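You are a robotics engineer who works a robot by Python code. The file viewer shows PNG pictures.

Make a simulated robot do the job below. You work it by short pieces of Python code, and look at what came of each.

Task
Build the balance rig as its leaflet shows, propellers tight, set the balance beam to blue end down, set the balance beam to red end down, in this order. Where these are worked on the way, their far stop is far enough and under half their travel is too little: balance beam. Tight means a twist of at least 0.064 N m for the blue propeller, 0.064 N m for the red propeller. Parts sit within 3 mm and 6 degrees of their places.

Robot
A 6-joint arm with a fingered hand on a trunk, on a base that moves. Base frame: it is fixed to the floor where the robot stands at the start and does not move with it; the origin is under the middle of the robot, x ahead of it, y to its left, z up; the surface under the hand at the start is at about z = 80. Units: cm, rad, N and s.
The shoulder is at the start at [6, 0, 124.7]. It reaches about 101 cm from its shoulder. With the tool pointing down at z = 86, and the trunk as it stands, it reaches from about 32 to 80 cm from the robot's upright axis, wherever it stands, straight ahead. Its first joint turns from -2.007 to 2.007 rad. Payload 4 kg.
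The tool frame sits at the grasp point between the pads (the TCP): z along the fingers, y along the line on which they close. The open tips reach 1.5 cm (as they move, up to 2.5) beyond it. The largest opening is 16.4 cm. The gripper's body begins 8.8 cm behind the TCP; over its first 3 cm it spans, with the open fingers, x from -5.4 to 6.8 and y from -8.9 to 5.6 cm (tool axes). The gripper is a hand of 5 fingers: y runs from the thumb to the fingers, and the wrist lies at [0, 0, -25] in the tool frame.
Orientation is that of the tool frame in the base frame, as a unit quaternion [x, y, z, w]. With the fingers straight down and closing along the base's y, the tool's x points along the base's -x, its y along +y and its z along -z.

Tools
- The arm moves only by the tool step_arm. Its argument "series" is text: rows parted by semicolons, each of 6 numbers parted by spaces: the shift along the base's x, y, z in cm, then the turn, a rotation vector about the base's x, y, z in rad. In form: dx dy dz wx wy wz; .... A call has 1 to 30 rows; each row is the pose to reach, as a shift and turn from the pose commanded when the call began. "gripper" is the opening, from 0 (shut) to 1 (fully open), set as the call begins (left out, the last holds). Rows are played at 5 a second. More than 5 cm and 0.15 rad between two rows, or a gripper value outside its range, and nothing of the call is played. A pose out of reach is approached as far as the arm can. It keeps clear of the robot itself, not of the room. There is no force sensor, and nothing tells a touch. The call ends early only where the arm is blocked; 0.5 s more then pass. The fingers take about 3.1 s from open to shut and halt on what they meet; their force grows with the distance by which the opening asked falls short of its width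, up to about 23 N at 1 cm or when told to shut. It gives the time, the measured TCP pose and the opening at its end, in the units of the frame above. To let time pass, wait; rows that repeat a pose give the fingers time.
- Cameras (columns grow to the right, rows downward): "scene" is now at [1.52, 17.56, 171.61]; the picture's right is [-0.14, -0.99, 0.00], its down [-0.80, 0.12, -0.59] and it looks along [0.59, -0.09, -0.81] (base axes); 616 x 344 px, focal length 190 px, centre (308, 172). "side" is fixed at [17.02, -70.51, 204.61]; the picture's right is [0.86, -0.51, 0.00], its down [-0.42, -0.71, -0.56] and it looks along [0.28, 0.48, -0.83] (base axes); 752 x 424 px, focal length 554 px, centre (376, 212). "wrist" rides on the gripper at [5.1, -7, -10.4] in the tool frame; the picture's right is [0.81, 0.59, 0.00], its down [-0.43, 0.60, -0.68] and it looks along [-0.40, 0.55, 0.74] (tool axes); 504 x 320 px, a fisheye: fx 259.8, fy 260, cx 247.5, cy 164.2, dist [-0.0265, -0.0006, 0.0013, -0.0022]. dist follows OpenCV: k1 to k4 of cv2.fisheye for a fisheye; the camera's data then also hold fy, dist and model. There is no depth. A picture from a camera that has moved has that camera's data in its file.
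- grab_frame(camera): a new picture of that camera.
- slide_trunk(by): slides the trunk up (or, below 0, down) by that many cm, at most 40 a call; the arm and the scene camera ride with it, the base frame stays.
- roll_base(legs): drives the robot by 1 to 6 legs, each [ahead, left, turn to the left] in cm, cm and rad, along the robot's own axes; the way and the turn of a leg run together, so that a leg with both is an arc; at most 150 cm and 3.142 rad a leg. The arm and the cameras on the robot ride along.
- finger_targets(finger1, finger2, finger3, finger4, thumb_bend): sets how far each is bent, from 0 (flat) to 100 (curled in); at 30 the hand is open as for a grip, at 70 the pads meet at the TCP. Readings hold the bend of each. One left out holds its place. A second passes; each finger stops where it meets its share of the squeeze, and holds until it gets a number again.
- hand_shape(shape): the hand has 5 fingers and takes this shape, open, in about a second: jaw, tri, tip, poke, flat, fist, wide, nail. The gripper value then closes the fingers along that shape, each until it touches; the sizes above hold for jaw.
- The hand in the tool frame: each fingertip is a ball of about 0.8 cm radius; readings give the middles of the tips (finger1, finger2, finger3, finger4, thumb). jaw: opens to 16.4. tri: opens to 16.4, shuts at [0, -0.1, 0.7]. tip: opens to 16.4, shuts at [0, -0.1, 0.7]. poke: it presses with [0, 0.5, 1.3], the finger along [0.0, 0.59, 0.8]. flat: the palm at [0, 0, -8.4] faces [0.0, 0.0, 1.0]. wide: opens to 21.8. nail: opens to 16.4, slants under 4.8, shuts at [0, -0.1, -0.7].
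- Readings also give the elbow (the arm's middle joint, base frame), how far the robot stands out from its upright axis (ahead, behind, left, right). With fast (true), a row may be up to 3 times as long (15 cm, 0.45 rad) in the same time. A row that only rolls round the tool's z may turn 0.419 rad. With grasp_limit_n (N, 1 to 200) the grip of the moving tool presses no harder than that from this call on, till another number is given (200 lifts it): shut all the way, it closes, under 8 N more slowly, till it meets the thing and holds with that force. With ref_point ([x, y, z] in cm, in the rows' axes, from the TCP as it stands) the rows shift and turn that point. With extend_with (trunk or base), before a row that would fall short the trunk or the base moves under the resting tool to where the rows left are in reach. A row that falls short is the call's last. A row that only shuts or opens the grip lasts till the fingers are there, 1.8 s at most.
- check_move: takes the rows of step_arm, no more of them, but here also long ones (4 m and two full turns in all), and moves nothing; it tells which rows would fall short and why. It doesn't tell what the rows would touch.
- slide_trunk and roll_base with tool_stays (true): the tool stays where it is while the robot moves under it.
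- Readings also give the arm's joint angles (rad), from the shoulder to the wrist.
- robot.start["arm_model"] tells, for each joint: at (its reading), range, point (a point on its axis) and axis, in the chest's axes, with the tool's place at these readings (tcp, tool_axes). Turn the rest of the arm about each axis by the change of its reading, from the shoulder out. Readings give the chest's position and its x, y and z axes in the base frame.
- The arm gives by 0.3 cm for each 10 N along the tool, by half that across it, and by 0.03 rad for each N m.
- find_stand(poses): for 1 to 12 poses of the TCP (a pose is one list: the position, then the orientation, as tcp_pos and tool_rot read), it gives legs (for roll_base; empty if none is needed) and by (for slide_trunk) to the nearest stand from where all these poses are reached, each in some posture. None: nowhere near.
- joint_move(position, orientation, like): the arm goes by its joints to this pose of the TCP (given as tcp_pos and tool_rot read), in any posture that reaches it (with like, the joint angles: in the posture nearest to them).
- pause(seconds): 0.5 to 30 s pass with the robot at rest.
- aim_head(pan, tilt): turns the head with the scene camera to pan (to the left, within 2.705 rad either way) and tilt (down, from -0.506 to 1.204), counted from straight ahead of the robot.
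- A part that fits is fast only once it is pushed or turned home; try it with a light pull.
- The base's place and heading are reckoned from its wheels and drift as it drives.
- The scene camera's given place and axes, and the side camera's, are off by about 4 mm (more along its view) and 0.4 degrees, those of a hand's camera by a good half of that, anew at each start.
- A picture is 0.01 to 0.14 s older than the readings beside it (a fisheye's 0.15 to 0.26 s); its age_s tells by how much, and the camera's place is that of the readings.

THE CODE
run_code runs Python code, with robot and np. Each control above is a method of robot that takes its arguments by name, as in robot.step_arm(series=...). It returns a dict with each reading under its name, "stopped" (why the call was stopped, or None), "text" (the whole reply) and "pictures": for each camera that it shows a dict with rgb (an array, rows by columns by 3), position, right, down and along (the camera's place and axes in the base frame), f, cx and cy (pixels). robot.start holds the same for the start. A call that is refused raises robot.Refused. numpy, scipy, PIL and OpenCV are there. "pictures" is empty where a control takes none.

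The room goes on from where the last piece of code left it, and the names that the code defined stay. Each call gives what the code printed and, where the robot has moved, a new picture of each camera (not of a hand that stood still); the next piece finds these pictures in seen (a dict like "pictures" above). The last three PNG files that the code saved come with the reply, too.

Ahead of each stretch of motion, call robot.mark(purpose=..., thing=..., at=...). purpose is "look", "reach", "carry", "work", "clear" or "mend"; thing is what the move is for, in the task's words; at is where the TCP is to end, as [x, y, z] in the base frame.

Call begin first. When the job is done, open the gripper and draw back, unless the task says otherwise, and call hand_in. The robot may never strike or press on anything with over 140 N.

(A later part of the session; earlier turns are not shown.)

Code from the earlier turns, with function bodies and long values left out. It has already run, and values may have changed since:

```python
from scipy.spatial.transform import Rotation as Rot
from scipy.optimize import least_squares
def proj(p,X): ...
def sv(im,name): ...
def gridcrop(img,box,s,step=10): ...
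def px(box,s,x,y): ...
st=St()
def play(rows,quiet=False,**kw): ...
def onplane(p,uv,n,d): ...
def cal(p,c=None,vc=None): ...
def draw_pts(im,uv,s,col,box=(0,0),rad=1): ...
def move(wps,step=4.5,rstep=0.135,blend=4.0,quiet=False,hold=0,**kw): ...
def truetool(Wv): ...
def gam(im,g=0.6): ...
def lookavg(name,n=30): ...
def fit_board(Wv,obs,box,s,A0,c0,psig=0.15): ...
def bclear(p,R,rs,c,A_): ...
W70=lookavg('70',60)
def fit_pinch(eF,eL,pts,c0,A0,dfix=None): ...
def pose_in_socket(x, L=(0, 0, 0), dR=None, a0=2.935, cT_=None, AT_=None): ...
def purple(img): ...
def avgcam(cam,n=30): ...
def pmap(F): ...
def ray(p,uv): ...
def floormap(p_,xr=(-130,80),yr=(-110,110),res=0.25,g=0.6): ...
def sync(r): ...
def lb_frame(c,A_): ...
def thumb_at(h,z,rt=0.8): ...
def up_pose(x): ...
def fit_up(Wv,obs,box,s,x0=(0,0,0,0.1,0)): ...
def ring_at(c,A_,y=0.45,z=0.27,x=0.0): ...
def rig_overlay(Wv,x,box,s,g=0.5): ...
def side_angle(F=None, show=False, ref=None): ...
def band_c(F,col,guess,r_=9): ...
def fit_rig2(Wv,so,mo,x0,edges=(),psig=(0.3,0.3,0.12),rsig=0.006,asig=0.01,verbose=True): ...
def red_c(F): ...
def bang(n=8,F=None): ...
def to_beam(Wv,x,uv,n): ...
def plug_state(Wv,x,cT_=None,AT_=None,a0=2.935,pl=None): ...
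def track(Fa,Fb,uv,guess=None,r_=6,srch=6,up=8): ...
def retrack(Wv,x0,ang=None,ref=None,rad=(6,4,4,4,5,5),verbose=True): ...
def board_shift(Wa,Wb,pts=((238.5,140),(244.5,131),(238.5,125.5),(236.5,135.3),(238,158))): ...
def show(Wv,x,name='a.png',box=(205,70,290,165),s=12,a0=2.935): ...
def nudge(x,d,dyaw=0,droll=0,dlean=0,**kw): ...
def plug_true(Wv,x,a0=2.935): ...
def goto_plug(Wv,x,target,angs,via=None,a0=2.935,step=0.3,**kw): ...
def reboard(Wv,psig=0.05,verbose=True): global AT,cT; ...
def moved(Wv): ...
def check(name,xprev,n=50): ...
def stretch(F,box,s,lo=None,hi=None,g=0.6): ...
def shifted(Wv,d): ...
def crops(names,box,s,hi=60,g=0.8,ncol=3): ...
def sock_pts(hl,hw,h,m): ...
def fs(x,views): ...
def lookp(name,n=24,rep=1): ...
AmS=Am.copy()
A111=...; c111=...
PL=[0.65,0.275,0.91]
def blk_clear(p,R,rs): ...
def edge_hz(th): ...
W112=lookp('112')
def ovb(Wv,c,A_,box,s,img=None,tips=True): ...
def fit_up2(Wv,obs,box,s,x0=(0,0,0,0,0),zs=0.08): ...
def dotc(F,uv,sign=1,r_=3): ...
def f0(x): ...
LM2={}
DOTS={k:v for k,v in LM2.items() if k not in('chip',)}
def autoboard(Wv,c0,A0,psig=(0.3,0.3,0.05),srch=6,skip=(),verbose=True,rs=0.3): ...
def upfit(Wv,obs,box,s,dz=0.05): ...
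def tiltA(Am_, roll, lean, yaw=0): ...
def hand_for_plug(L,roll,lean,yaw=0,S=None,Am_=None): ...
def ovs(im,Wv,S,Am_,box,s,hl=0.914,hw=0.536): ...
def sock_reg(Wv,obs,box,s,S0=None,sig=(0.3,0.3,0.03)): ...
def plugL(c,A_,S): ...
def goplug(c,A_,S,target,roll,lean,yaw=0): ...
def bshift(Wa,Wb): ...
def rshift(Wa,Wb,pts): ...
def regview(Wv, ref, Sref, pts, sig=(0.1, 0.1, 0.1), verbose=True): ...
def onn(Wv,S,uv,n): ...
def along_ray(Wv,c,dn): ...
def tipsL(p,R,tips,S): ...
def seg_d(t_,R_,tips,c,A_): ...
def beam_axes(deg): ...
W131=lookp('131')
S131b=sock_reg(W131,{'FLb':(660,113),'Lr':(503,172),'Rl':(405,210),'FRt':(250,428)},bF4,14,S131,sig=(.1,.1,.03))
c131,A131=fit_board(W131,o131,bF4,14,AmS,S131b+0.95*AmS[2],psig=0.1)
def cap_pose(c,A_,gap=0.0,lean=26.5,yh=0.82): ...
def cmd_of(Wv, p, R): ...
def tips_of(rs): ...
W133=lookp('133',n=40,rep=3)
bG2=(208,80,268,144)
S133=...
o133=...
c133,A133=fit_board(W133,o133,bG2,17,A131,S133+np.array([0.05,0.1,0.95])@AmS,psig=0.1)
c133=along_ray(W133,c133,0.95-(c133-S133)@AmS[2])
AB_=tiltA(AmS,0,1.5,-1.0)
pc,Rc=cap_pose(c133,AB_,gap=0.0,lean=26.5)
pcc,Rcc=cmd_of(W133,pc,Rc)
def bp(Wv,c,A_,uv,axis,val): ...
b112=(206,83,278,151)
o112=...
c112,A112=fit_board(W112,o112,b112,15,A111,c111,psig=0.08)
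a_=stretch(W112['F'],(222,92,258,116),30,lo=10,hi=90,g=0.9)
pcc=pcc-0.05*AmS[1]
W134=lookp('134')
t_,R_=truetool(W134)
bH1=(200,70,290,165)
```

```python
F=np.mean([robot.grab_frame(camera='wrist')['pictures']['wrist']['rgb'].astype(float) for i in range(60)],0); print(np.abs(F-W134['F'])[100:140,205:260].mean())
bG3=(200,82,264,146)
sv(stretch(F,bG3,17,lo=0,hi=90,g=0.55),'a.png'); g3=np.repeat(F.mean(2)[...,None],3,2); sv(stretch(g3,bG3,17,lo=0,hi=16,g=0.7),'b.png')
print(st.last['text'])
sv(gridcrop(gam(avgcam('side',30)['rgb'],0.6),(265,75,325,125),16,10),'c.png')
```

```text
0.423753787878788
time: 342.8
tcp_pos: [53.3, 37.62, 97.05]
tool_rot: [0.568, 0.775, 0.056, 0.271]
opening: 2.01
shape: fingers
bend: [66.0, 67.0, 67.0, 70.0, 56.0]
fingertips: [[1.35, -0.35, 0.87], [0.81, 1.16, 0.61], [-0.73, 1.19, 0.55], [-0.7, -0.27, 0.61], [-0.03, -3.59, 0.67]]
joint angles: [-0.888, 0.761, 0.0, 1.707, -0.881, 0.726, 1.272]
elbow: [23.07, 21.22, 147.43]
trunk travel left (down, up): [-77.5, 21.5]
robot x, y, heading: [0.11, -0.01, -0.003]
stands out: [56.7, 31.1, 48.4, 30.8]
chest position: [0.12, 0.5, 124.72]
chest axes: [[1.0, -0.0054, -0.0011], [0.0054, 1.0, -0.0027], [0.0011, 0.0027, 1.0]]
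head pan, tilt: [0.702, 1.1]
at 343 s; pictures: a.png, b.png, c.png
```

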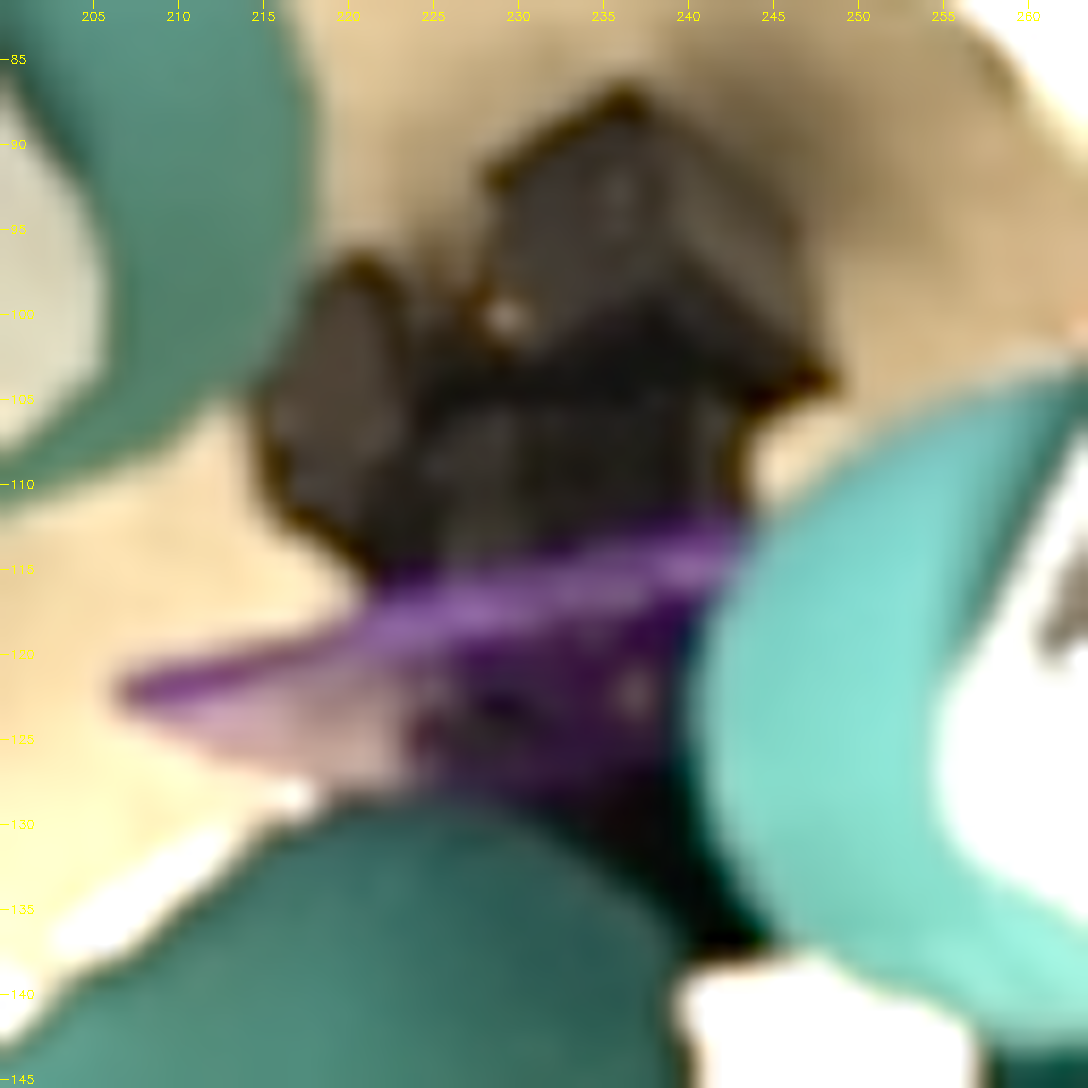

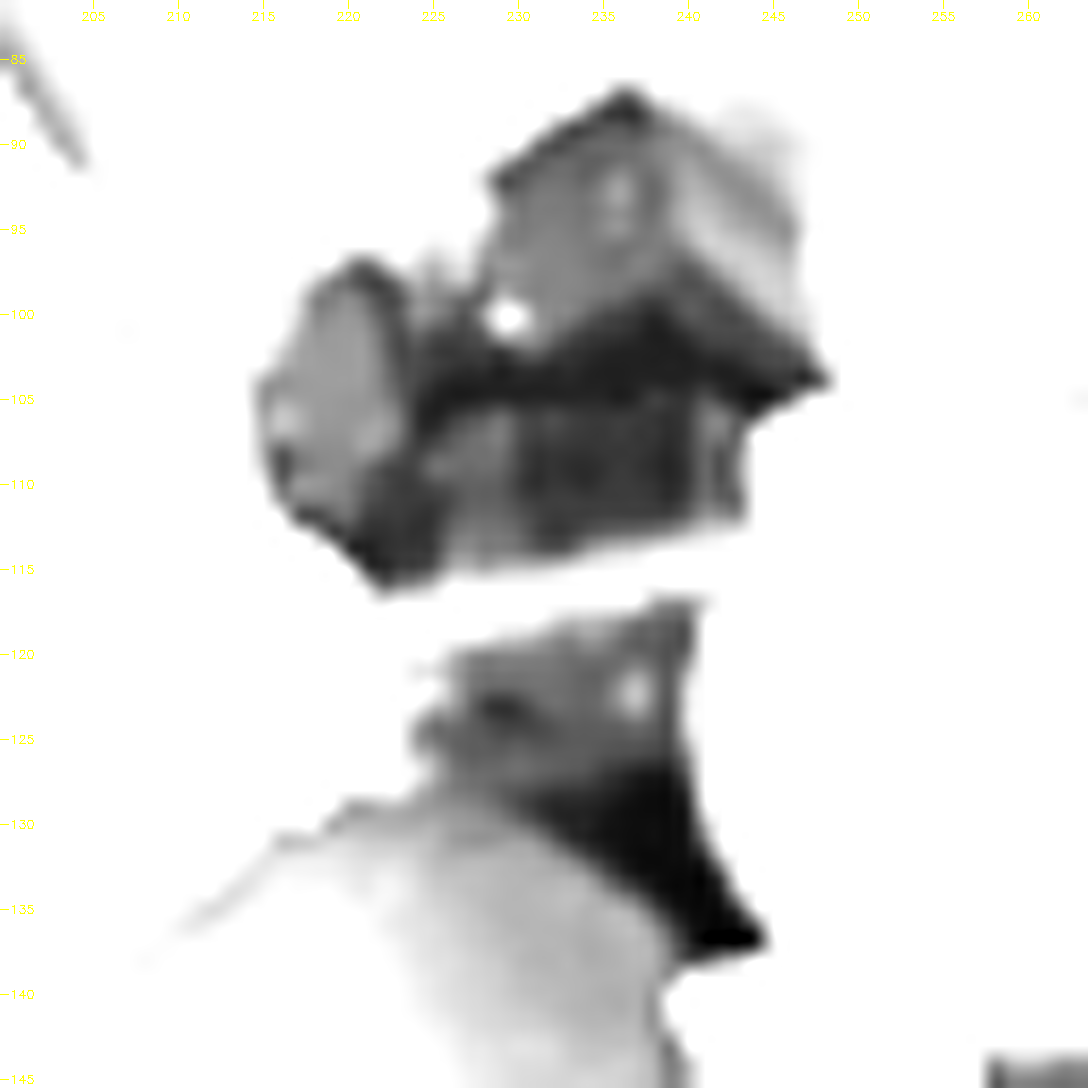

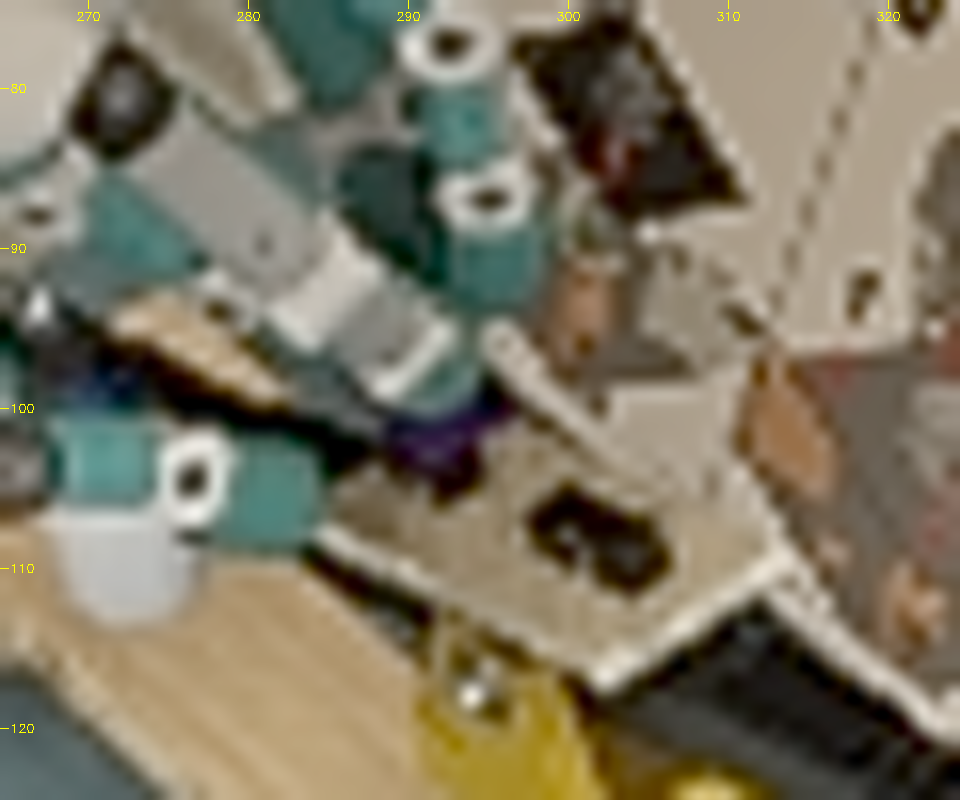

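```python
S134=sock_reg(W134,{'FLb':(622,85),'Lr':(482,178),'Rl':(357,250),'FRt':(262,505),'BLt':(842,385)},bG3,17,S133,sig=(.15,.15,.15))
def fit_pts_lines(Wv,obs,lines,box,s,A0,c0,psig=0.15):
    q=cal(Wv); Lx=np.array([o[0] for o in obs]); uv=np.array([px(box,s,*o[1]) for o in obs]); w_=np.array([o[2] for o in obs])[:,None]
    def f(x):
        A_=Rot.from_rotvec(x[3:6]).apply(A0); c=c0+x[:3]; out=[((proj(q,c+Lx@A_)-uv)*w_/0.4).ravel()]
        for a3,b3,pt,we in lines:
            e=proj(q,c+np.array([a3,b3])@A_); d=(e[1]-e[0])/np.linalg.norm(e[1]-e[0]); v=px(box,s,*pt)-e[0]; out.append([(v[0]*d[1]-v[1]*d[0])*we/0.4])
        return np.r_[np.concatenate(out),x[:3]/psig,x[3:]/0.5]
    s_=least_squares(f,np.zeros(6),loss='soft_l1'); print('fit',s_.x.round(2),np.round(s_.fun[:-6]*0.4,1)); return c0+s_.x[:3],Rot.from_rotvec(s_.x[3:6]).apply(A0)
o134=[([-1.19,-.98,-.08],(105,692),.8),(LM2['chip'],(500,707),.8),([.65,-.275,-.91],(695,385),.5),([.16,-.42,-.91],(518,402),.5)]
l134=[([-1.19,-.98,-.16],[1.19,-.98,-.16],(730,515),.7),([-1.19,-.98,-.16],[1.19,-.98,-.16],(450,575),.5),([-1.19,-.98,0],[-1.19,.98,0],(270,778),.6),([.65,.275,-.91],[.65,.275,-.16],(748,470),.6),([-.92,.95,.67],[.92,.95,.67],(730,958),.6),([-.92,.68,0],[.92,.68,0],(620,772),.4)]
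c134,A134=fit_pts_lines(W134,o134,l134,bG3,17,tiltA(AmS,20,5,0),S134+np.array([-.3,0.1,.85])@AmS)
for dn in (-0.15,0,0.15):
    c_=along_ray(W134,c134,dn); print(dn,seg_d(t_,R_,W134['tips'],c_,A134),end=' '); plugL(c_,A134,S134)
sv(ovs(ovb(W134,c134,A134,bG3,17,img=stretch(F,bG3,17,lo=0,hi=60,g=0.55),tips=False),W134,S134,AmS,bG3,17),'a.png')
print(tipsL(t_,R_,W134['tips'],S134))
```

```text
socket offset [-0.131  0.121  0.004] [ 0.1 -0.4 -0.5 -0.1  0.4 -0.1 -0.   0.7  0.  -0.1]
fit [-0.08  0.09  0.12 -0.08  0.06 -0.08] [ 0.7 -0.2 -0.6  0.3 -0.5  0.3  0.4  0.4 -0.3  0.2 -0.  -0.1 -0.5 -0.2]
-0.15 [1.13 1.67 1.75 1.53 2.59] PLUG [-0.078  0.084 -0.006] yaw,roll,lean [ 3.4 15.7 10.9] corners BL,FL,BR,FR [[0.53, 0.42, 0.12], [0.56, -0.11, 0.22], [-0.72, 0.28, -0.23], [-0.68, -0.26, -0.13]]
0 [0.99 1.48 1.64 1.44 2.38] PLUG [ 0.015 -0.106  0.144] yaw,roll,lean [ 3.4 15.7 10.9] corners BL,FL,BR,FR [[0.62, 0.23, 0.27], [0.65, -0.3, 0.37], [-0.62, 0.09, -0.08], [-0.59, -0.45, 0.02]]
0.15 [0.86 1.33 1.54 1.29 2.18] PLUG [ 0.109 -0.297  0.294] yaw,roll,lean [ 3.4 15.7 10.9] corners BL,FL,BR,FR [[0.71, 0.04, 0.42], [0.75, -0.5, 0.52], [-0.53, -0.1, 0.07], [-0.5, -0.64, 0.17]]
[[ 1.51 -0.32  2.24]
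 [ 0.99  0.95  3.12]
 [-0.55  0.97  3.18]
 [-0.54 -0.33  2.51]
 [ 0.1  -3.31  1.04]]
at 343 s; pictures: a.png
```

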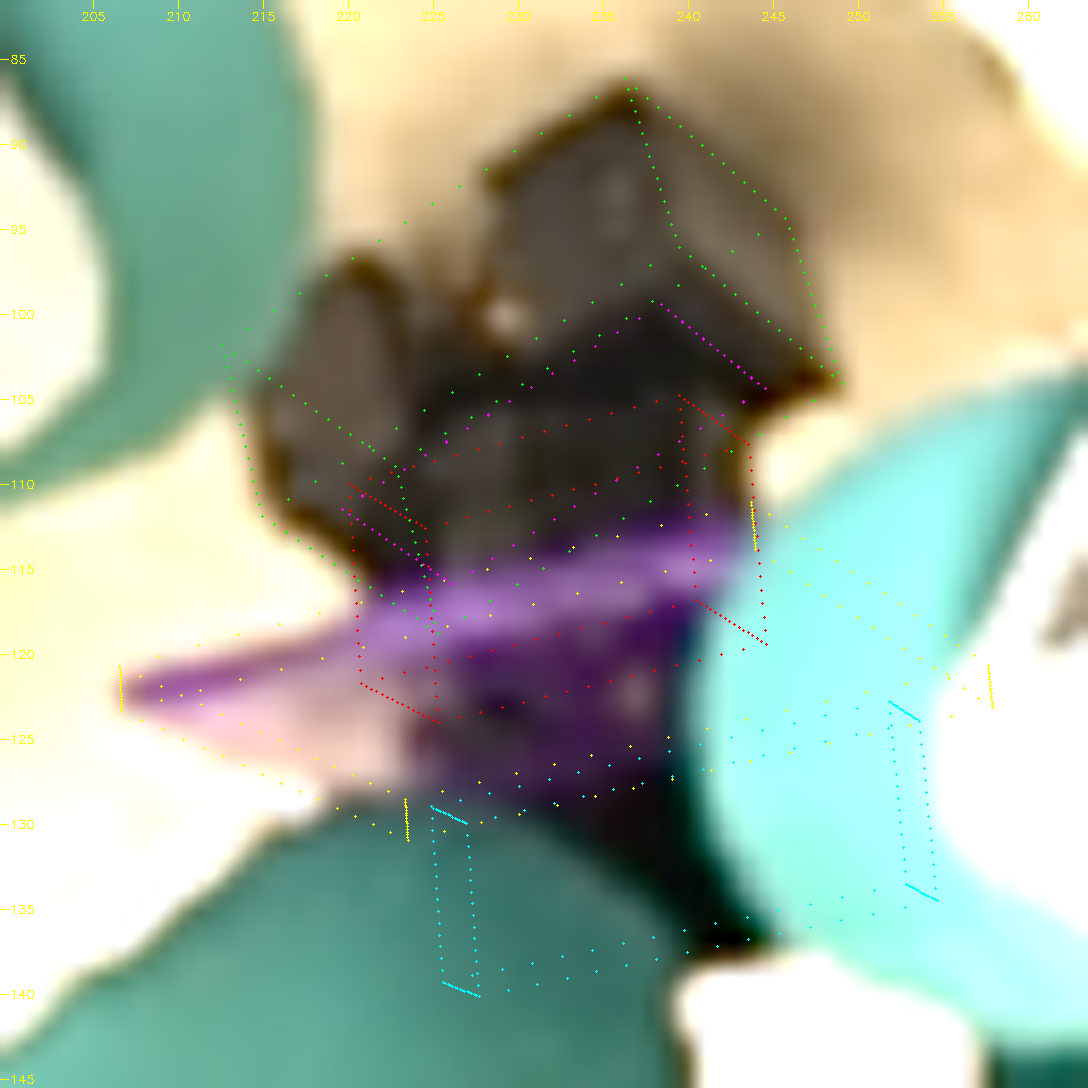

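```python
r=move([(st.p+1.0*AmS[2],None)],step=1.0,quiet=True); print(r['time'],r['bend'],r['fingertips'])
ims=[]
for i in range(3):
    r=robot.pause(seconds=0.5); st.last=r; print(r['time'],r['bend'],r['fingertips'])
    v=avgcam('wrist',12); ims.append(stretch(v['F'],(195,65,290,165),6,lo=0,hi=110,g=0.55))
sv(np.hstack(ims),'a.png')
```

```text
344.1 [68.0, 67.0, 67.0, 69.0, 56.0] [[1.0, -0.42, 0.69], [0.81, 1.16, 0.61], [-0.73, 1.19, 0.55], [-0.86, -0.32, 0.71], [-0.03, -3.59, 0.67]]
344.6 [68.0, 67.0, 67.0, 69.0, 56.0] [[1.03, -0.28, 0.63], [0.81, 1.16, 0.61], [-0.73, 1.19, 0.55], [-1.02, -0.41, 0.72], [-0.03, -3.59, 0.67]]
345.1 [69.0, 67.0, 67.0, 69.0, 56.0] [[1.02, -0.34, 0.54], [0.81, 1.16, 0.61], [-0.73, 1.19, 0.55], [-0.96, -0.36, 0.72], [-0.03, -3.59, 0.67]]
345.6 [69.0, 67.0, 67.0, 69.0, 56.0] [[1.02, -0.34, 0.54], [0.81, 1.16, 0.61], [-0.73, 1.19, 0.55], [-0.96, -0.36, 0.72], [-0.03, -3.59, 0.67]]
at 346 s; pictures: scene, wrist, side, a.png
```

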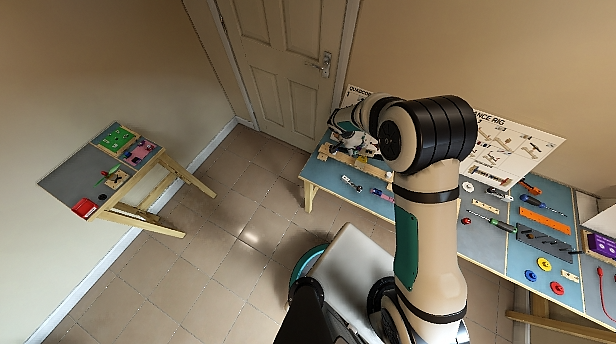

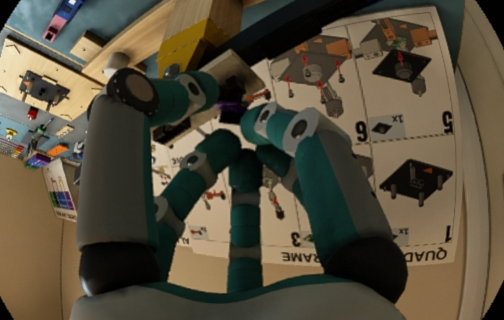

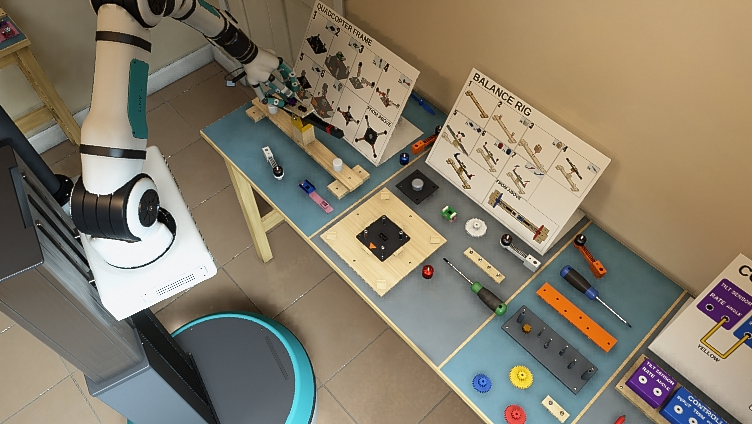

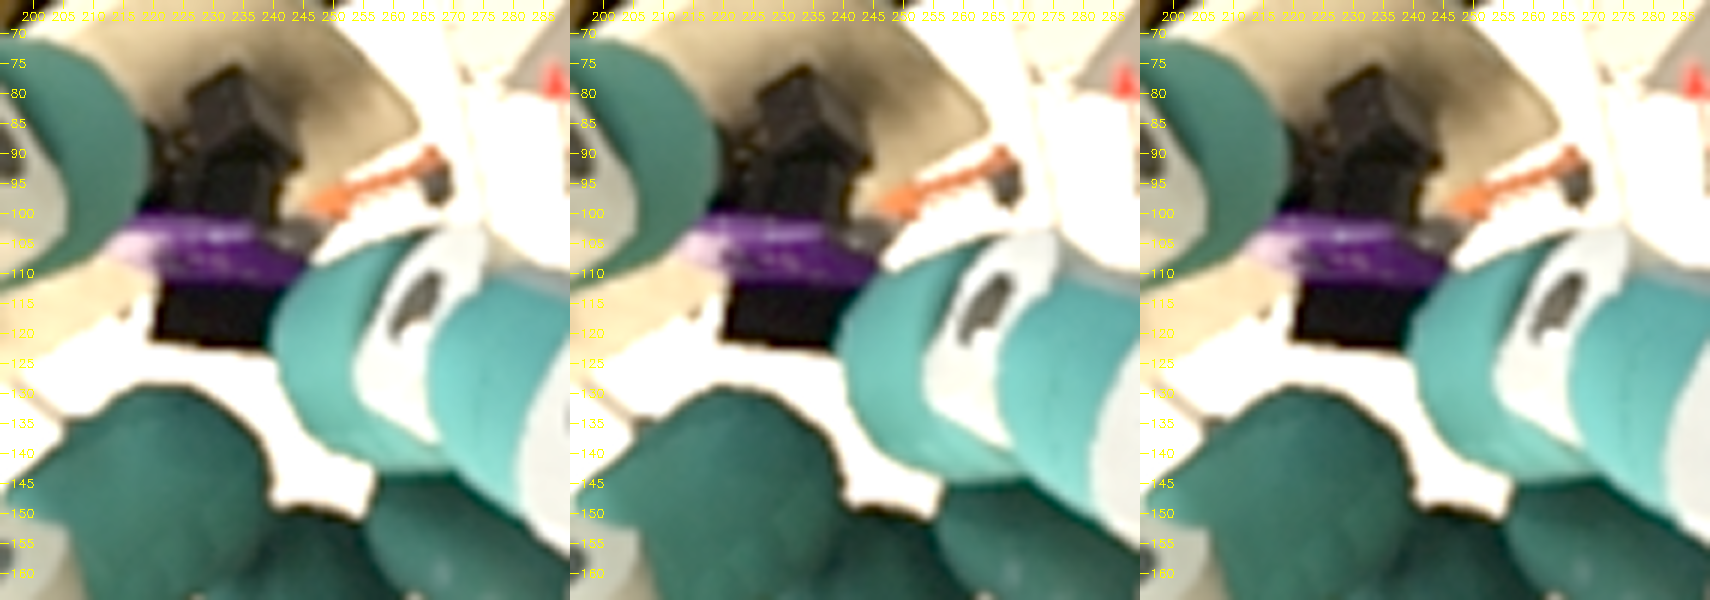

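```python
print(LM2); print(DOTS)
print(c134,A134,S134)
print(st.p, st.R.as_quat(), st.last['tcp_pos'], st.last['fingertips'])
```

```text
{'chip': array([-0.218, -0.169,  0.02 ]), 'd1': array([ 0.312, -0.612,  0.02 ]), 'd6': array([ 0.405, -0.22 ,  0.02 ]), 'd2': array([0.286, 0.023, 0.02 ]), 'd3': array([0.436, 0.344, 0.02 ]), 'd9': array([0.746, 0.58 , 0.02 ]), 'd4': array([-0.341,  0.25 ,  0.02 ]), 'd7': array([-0.861, -0.24 ,  0.02 ]), 'd8': array([-0.72 , -0.136,  0.02 ]), 'd5': array([-0.328, -0.513,  0.02 ]), 'd10': array([ 0.096, -0.212,  0.02 ])}
{'d1': array([ 0.312, -0.612,  0.02 ]), 'd6': array([ 0.405, -0.22 ,  0.02 ]), 'd2': array([0.286, 0.023, 0.02 ]), 'd3': array([0.436, 0.344, 0.02 ]), 'd9': array([0.746, 0.58 , 0.02 ]), 'd4': array([-0.341,  0.25 ,  0.02 ]), 'd7': array([-0.861, -0.24 ,  0.02 ]), 'd8': array([-0.72 , -0.136,  0.02 ]), 'd5': array([-0.328, -0.513,  0.02 ]), 'd10': array([ 0.096, -0.212,  0.02 ])}
[54.402 36.566 95.105] [[-0.099  0.991 -0.087]
 [ 0.984  0.085 -0.157]
 [ 0.148  0.102  0.984]] [54.385 36.432 94.08 ]
[53.706 37.962 97.924] [0.571 0.773 0.055 0.271] [53.34, 38.04, 98.06] [[1.02, -0.34, 0.54], [0.81, 1.16, 0.61], [-0.73, 1.19, 0.55], [-0.96, -0.36, 0.72], [-0.03, -3.59, 0.67]]
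at 346 s; pictures: none, as the robot has not moved
```

```python
W135=lookavg('135',30); W135['tips']=np.array(st.last['fingertips'])
u=proj(cal(W135),S134)[0]; print(u)
box=[int(u[0])-45,int(u[1])-55,int(u[0])+45,int(u[1])+30]; s=11
print(box)
sv(gridcrop(gam(W135['rgb'],0.5),box,s,5),'a.png')
sv(ovs(ovb(W135,c134,A134,box,s),W135,S134,AmS,box,s),'b.png')
sv(gam(W135['rgb'],0.6),'c.png')
print(bang())
```

```text
camtool err [-0.402  0.015  0.228] [0.598 2.012 5.258]
[228.637  96.013]
[183, 41, 273, 126]
-19.29
at 346 s; pictures: a.png, b.png, c.png
```

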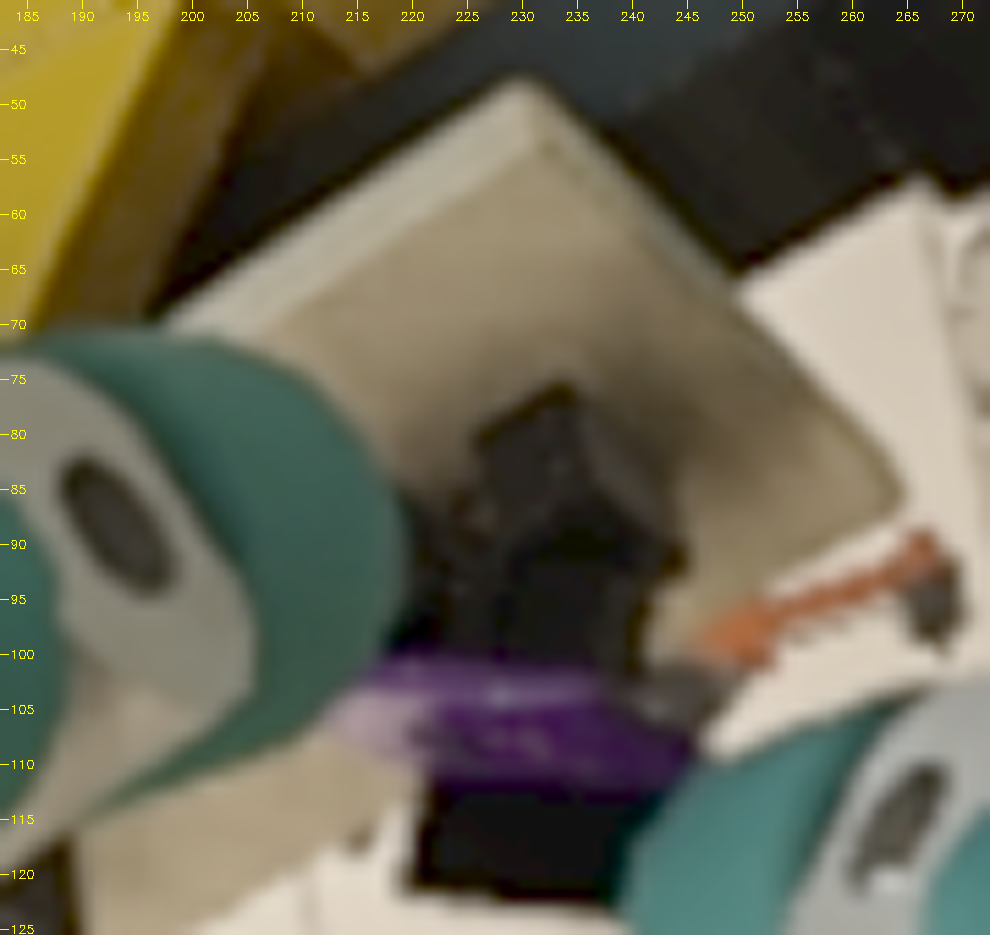

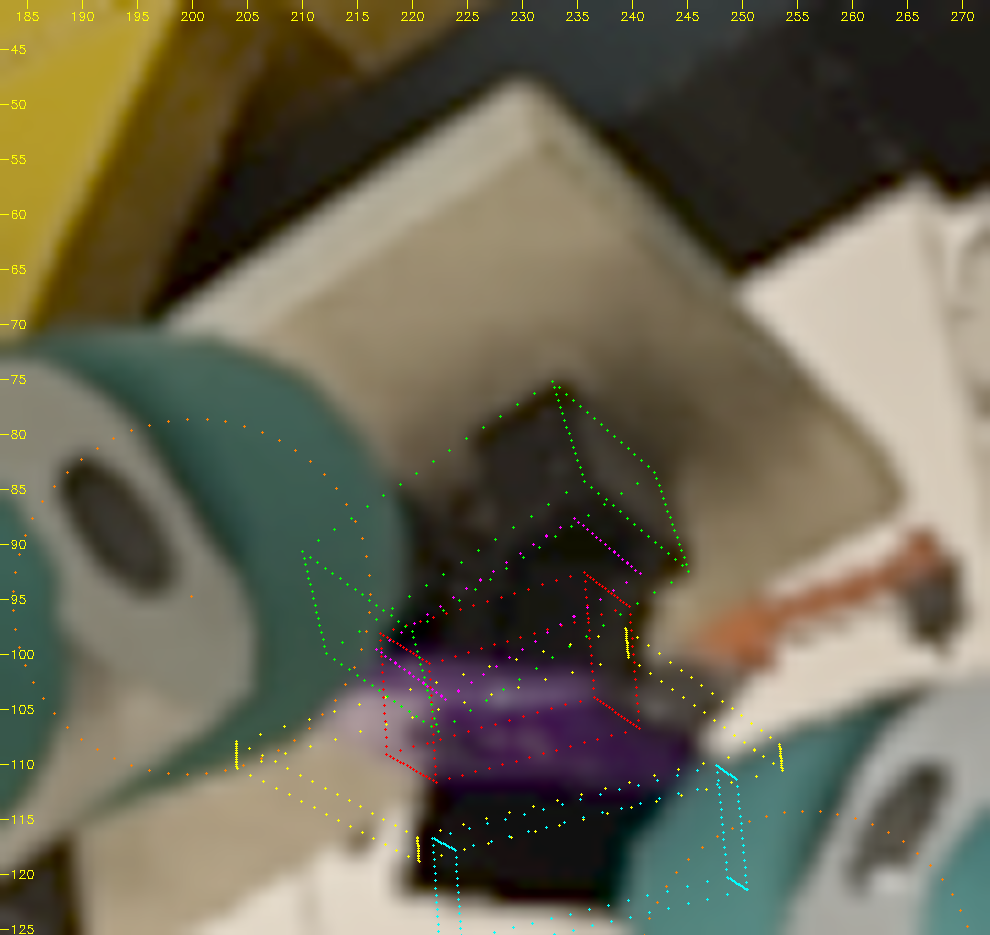

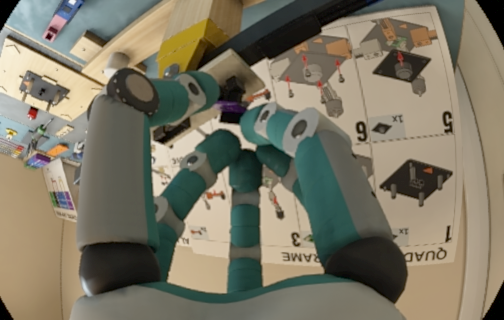

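```python
box=[205,70,255,128]; s=17
sv(stretch(W135['F'],box,s,lo=0,hi=110,g=0.6),'a.png')
A0=tiltA(AmS,33,10,0); c0=S134+np.array([-0.05,0.05,0])@AmS+PL[2]*A0[2]
im=ovs(ovb(W135,c0,A0,box,s),W135,S134,AmS,box,s)
draw_pts(im,proj(cal(W135),c0+np.array(list(LM2.values()))@A0),s,(255,255,255),box,2)
sv(im,'b.png')
Sd=avgcam('side',20); Sc=avgcam('scene',20)
u=proj(cal(Sd),S134)[0]; b1=[int(u[0])-25,int(u[1])-25,int(u[0])+25,int(u[1])+25]
u=proj(cal(Sc),S134)[0]; b2=[int(u[0])-25,int(u[1])-25,int(u[0])+25,int(u[1])+25]
sv(np.hstack([gridcrop(gam(np.clip(Sd['F'],0,255),0.6),b1,12),gridcrop(gam(np.clip(Sc['F'],0,255),0.6),b2,12)]),'c.png')
```

```text
at 346 s; pictures: a.png, b.png, c.png
```

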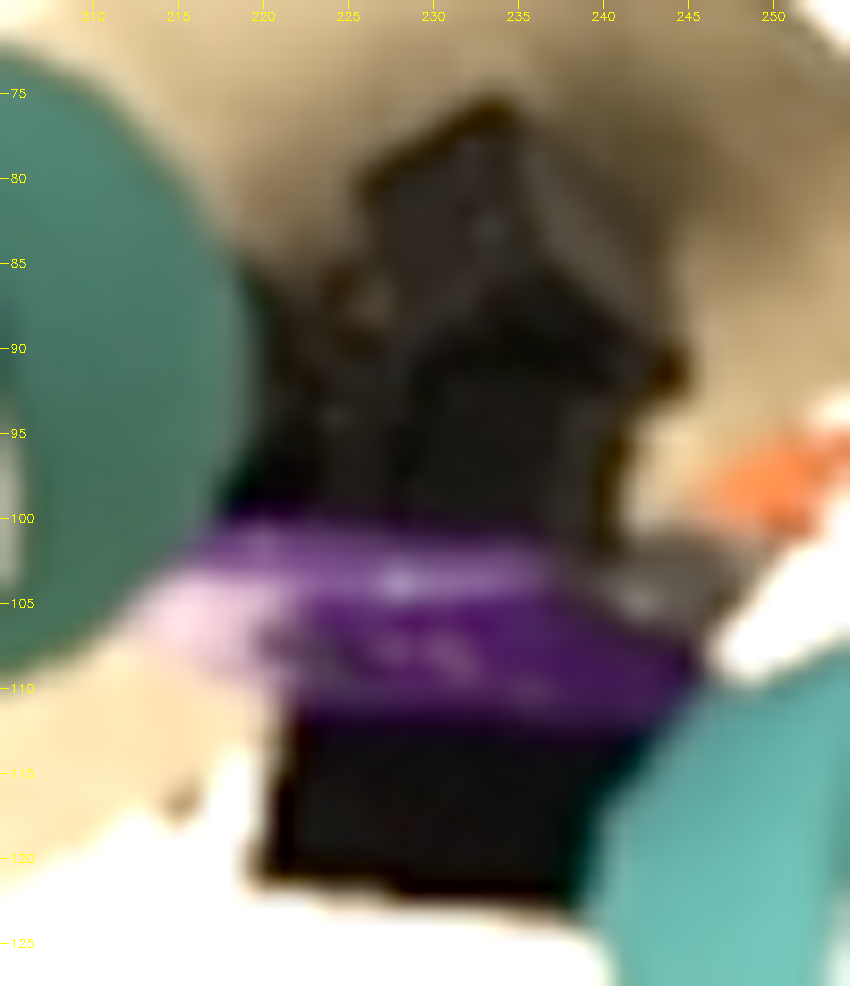

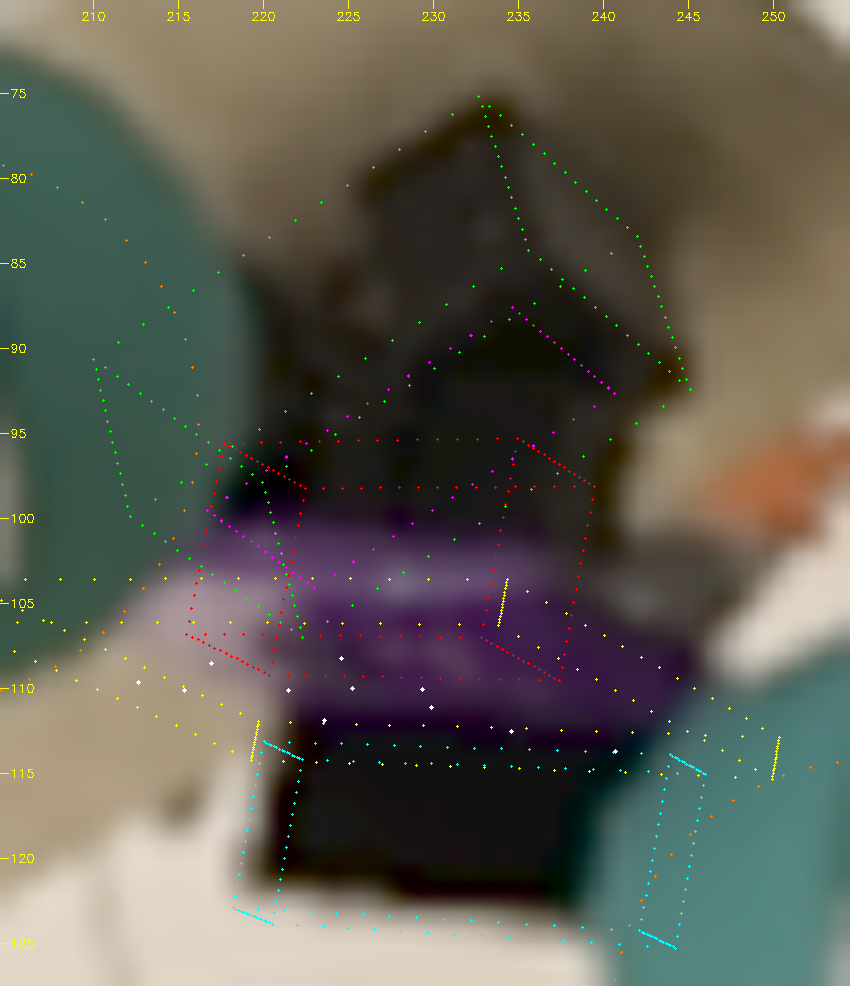

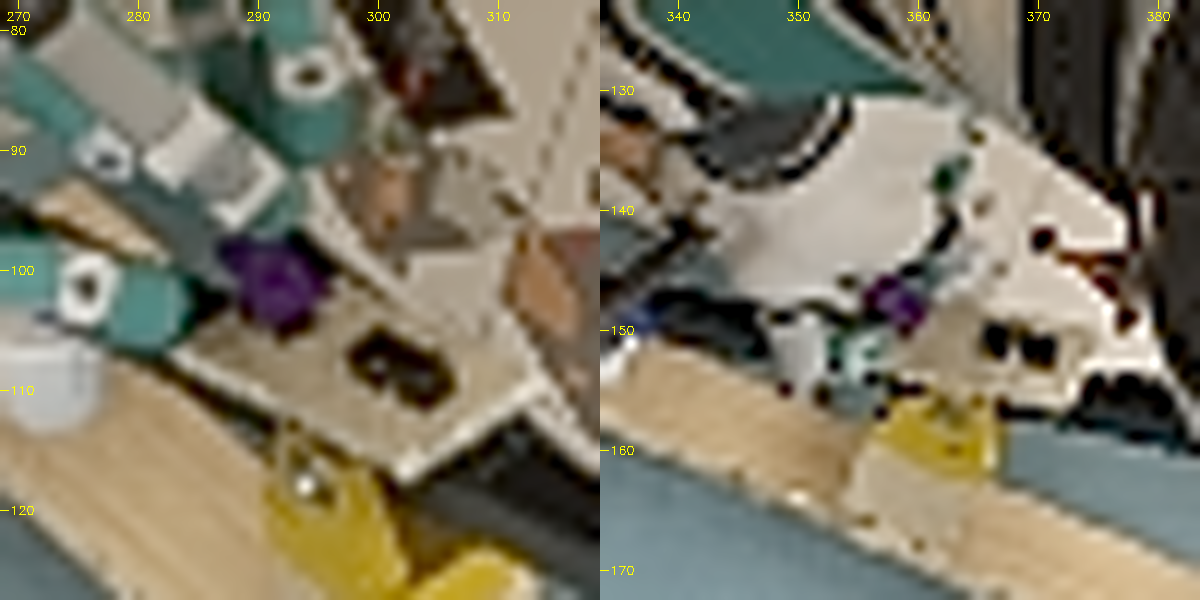

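```python
box=[205,70,255,128]; s=17
def I(u,v): return ((u-box[0]+.5)*s,(v-box[1]+.5)*s)
obs=[([1.19,-.98,0],I(236.5,104.6),1),([1.19,-.98,-.16],I(237,102.0),0.6),([-.92,.68,.67],I(219.6,121.0),0.8),([-.92,.68,0],I(221.5,111.3),0.6),(LM2['chip'],I(223.5,108.2),0.5),(LM2['d1'],I(228,104.8),0.15),([.65,-.275,-.91],I(238,90.6),0.4)]
lines=[([-1.19,-.98,-.16],[1.19,-.98,-.16],I(220,100.2),1),([-1.19,-.98,-.16],[1.19,-.98,-.16],I(232,101.3),1),([-.92,.95,.67],[.92,.95,.67],I(224,122),0.7),([-.92,.95,.67],[.92,.95,.67],I(237,123.1),0.7),([-.92,.68,0],[.92,.68,0],I(228,111.8),0.7),([-.92,.68,0],[.92,.68,0],I(240,112.8),0.7),([1.19,-.98,0],[1.19,.98,0],I(244,107.5),0.6)]
c135,A135=fit_pts_lines(W135,obs,lines,box,s,A0,c0,psig=0.2)
plugL(c135,A135,S134)
im=ovs(ovb(W135,c135,A135,box,s,img=stretch(W135['F'],box,s,lo=0,hi=140,g=0.6)),W135,S134,AmS,box,s)
draw_pts(im,proj(cal(W135),c135+np.array(list(LM2.values()))@A135),s,(255,255,255),box,2)
sv(im,'b.png')
```

```text
fit [-0.05  0.16 -0.09  0.03 -0.03 -0.03] [ 0.  -0.4  0.1 -0.3 -0.1 -0.2  0.2 -0.1  0.1 -0.2 -0.2  0.2 -0.   1.2
  0.7  0.   0.1  0.2 -0.2 -0.3  0.9]
PLUG [ 0.162  0.071 -0.018] yaw,roll,lean [ 1.9 34.1  8.6] corners BL,FL,BR,FR [[0.69, 0.42, 0.31], [0.7, -0.13, 0.39], [-0.38, 0.27, -0.42], [-0.36, -0.27, -0.34]]
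at 346 s; pictures: b.png
```

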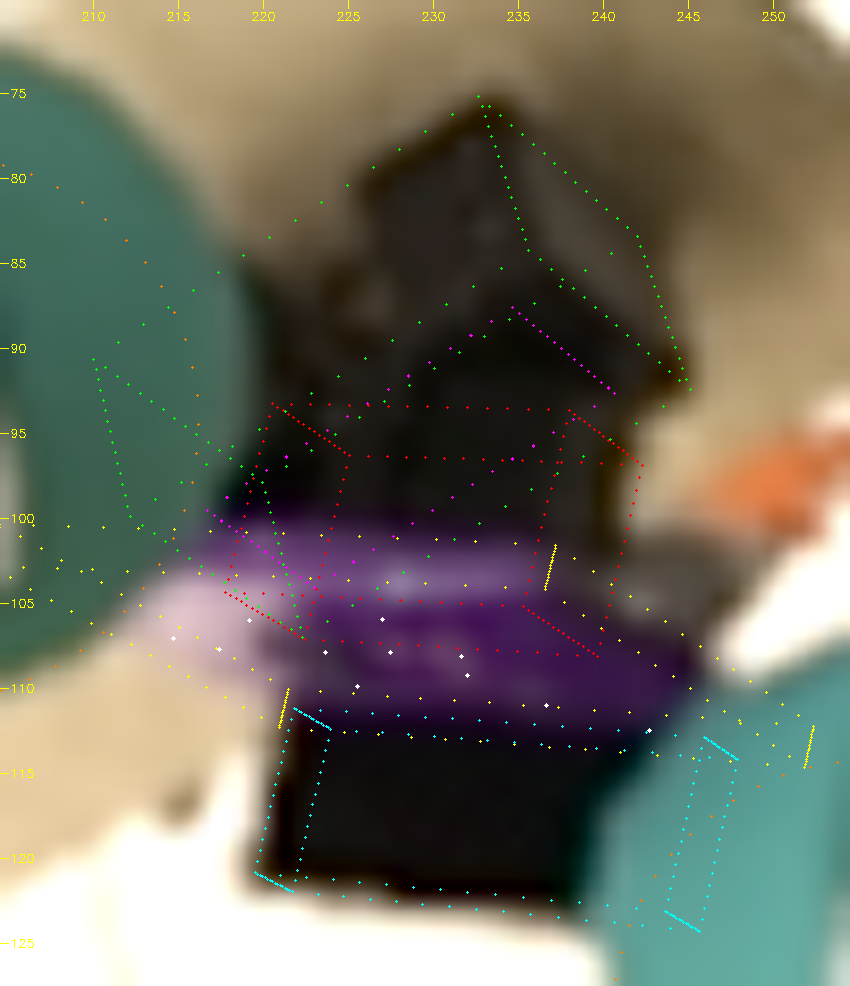

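```python
TIPN=tips_of([1.03,1.44,1.44,1.03,3.55])
def board_state(th,lean,s_,P=-0.67,yaw=0):
    A_=tiltA(AmS,th,lean,yaw); Pw=S134+np.array([P,0.03*np.sign(lean)*min(abs(lean)/5,1),0])@AmS
    return Pw+(0.91-s_)*A_[2]+0.65*A_[0],A_
t135,R135=truetool(W135)
print('true tool axes in beam',(R135.as_matrix().T@AmS.T).round(3))
print('tips now',tipsL(t135,R135,TIPN,S134))
def hand_for_E(c,A_,dx=-0.12,gap=0,yb=-0.5):
    E=c+np.array([1.19,yb,0])@A_
    ball=E+np.array([dx,0,np.sqrt(0.8**2-dx**2)+gap])@AmS
    return ball-R135.apply(TIPN[0]),E
states=[(c135,A135)]+[board_state(*x) for x in [(34,8.6,0.48),(25,5,0.40),(15,2,0.36),(7,0,0.40),(0,0,0.5),(0,0,0.75)]]
for c,A_ in states:
    p,E=hand_for_E(c,A_); print('E',((E-S134)@AmS.T).round(2),'hand shift',((p-t135)@AmS.T).round(2),tipsL(p,R135,TIPN,S134).tolist())
```

```text
true tool axes in beam [[ 1.    -0.011  0.001]
 [ 0.009  0.905  0.426]
 [ 0.006  0.426 -0.905]]
tips now [[ 1.14 -0.36  3.42]
 [ 1.02  0.98  4.06]
 [-0.67  1.    4.05]
 [-0.82 -0.34  3.42]
 [ 0.13 -3.28  2.05]]
E [ 0.64 -0.2   1.47] hand shift [-0.63  0.17 -1.17] [[0.52, -0.2, 2.26], [0.4, 1.15, 2.89], [-1.3, 1.17, 2.89], [-1.44, -0.17, 2.25], [-0.49, -3.11, 0.88]]
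E [ 0.61 -0.26  1.44] hand shift [-0.65  0.1  -1.19] [[0.49, -0.26, 2.24], [0.38, 1.09, 2.87], [-1.32, 1.11, 2.86], [-1.46, -0.24, 2.23], [-0.52, -3.17, 0.86]]
E [ 0.78 -0.36  1.28] hand shift [-0.48  0.   -1.36] [[0.66, -0.36, 2.07], [0.54, 0.98, 2.7], [-1.15, 1.0, 2.7], [-1.3, -0.34, 2.07], [-0.35, -3.27, 0.69]]
E [ 0.96 -0.45  1.02] hand shift [-0.3  -0.09 -1.61] [[0.84, -0.45, 1.82], [0.73, 0.89, 2.45], [-0.97, 0.91, 2.44], [-1.11, -0.43, 1.81], [-0.17, -3.37, 0.44]]
E [ 1.09 -0.5   0.73] hand shift [-0.17 -0.14 -1.9 ] [[0.97, -0.5, 1.52], [0.85, 0.84, 2.15], [-0.84, 0.86, 2.15], [-0.98, -0.48, 1.52], [-0.04, -3.41, 0.14]]
E [ 1.17 -0.5   0.41] hand shift [-0.09 -0.14 -2.22] [[1.05, -0.5, 1.2], [0.93, 0.84, 1.83], [-0.76, 0.86, 1.83], [-0.91, -0.48, 1.2], [0.04, -3.41, -0.18]]
E [ 1.17 -0.5   0.16] hand shift [-0.09 -0.14 -2.47] [[1.05, -0.5, 0.95], [0.93, 0.84, 1.58], [-0.76, 0.86, 1.58], [-0.91, -0.48, 0.95], [0.04, -3.41, -0.43]]
at 346 s; pictures: none, as the robot has not moved
```

```python
robot.mark(purpose='work',thing='purple board',at=[float(x) for x in (st.p+np.array([-0.45,0,-1.4])@AmS).round(1)])
p_ref=st.p.copy(); R_ref=st.R
def hs(a,w,n): return (p_ref+np.array([a,w,n])@AmS,R_ref)
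rows=[hs(-0.35,0.08,-0.45),hs(-0.60,0.12,-0.85),hs(-0.62,0.12,-1.05),hs(-0.60,0.10,-1.2),hs(-0.54,0.05,-1.3),hs(-0.48,0.0,-1.38)]
r=play(rows)
W136=lookp('136')
def showv(Wv,S,c=None,A_=None,s=14,name='a.png',hi=140):
    u=proj(cal(Wv),S)[0]; box=[int(u[0])-32,int(u[1])-28,int(u[0])+32,int(u[1])+36]
    im=stretch(Wv['F'],box,s,lo=0,hi=hi,g=0.6); sv(im,name); print('box',box,'s',s)
    im2=ovs(im.copy(),Wv,S,AmS,box,s)
    if c is not None:
        im2=ovb(Wv,c,A_,box,s,img=im2); draw_pts(im2,proj(cal(Wv),c+np.array(list(LM2.values()))@A_),s,(255,255,255),box,2)
    sv(im2,'b.png'); return box,s
box,s=showv(W136,S134,c135,A135)
```

```text
t 347.2 tcp [53.59, 37.34, 97.03] rot [0.569, 0.775, 0.057, 0.27] open 2.01 stopped None
  err [-0.309  0.298  0.225] rot err(mrad) [ 2.476 -0.104  7.484] joints [-0.88, 0.754, 0.0, 1.719, -0.89, 0.714, 1.276]
  bend [70.0, 67.0, 67.0, 69.0, 56.0] tips [[0.86, -0.21, 0.7], [0.81, 1.19, 0.76], [-0.73, 1.19, 0.55], [-0.96, -0.36, 0.72], [-0.03, -3.59, 0.67]]
camtool err [-0.474  0.147  0.433] [ 5.215 -0.256  8.038]
t 347.7 err [-0.37  0.16  0.28] in beam [ 0.11 -0.33  0.35] bend [70.0, 67.0, 67.0, 69.0, 56.0] open 2.0
box [207, 80, 271, 144] s 14
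at 348 s; pictures: scene, wrist, side, a.png, b.png
```

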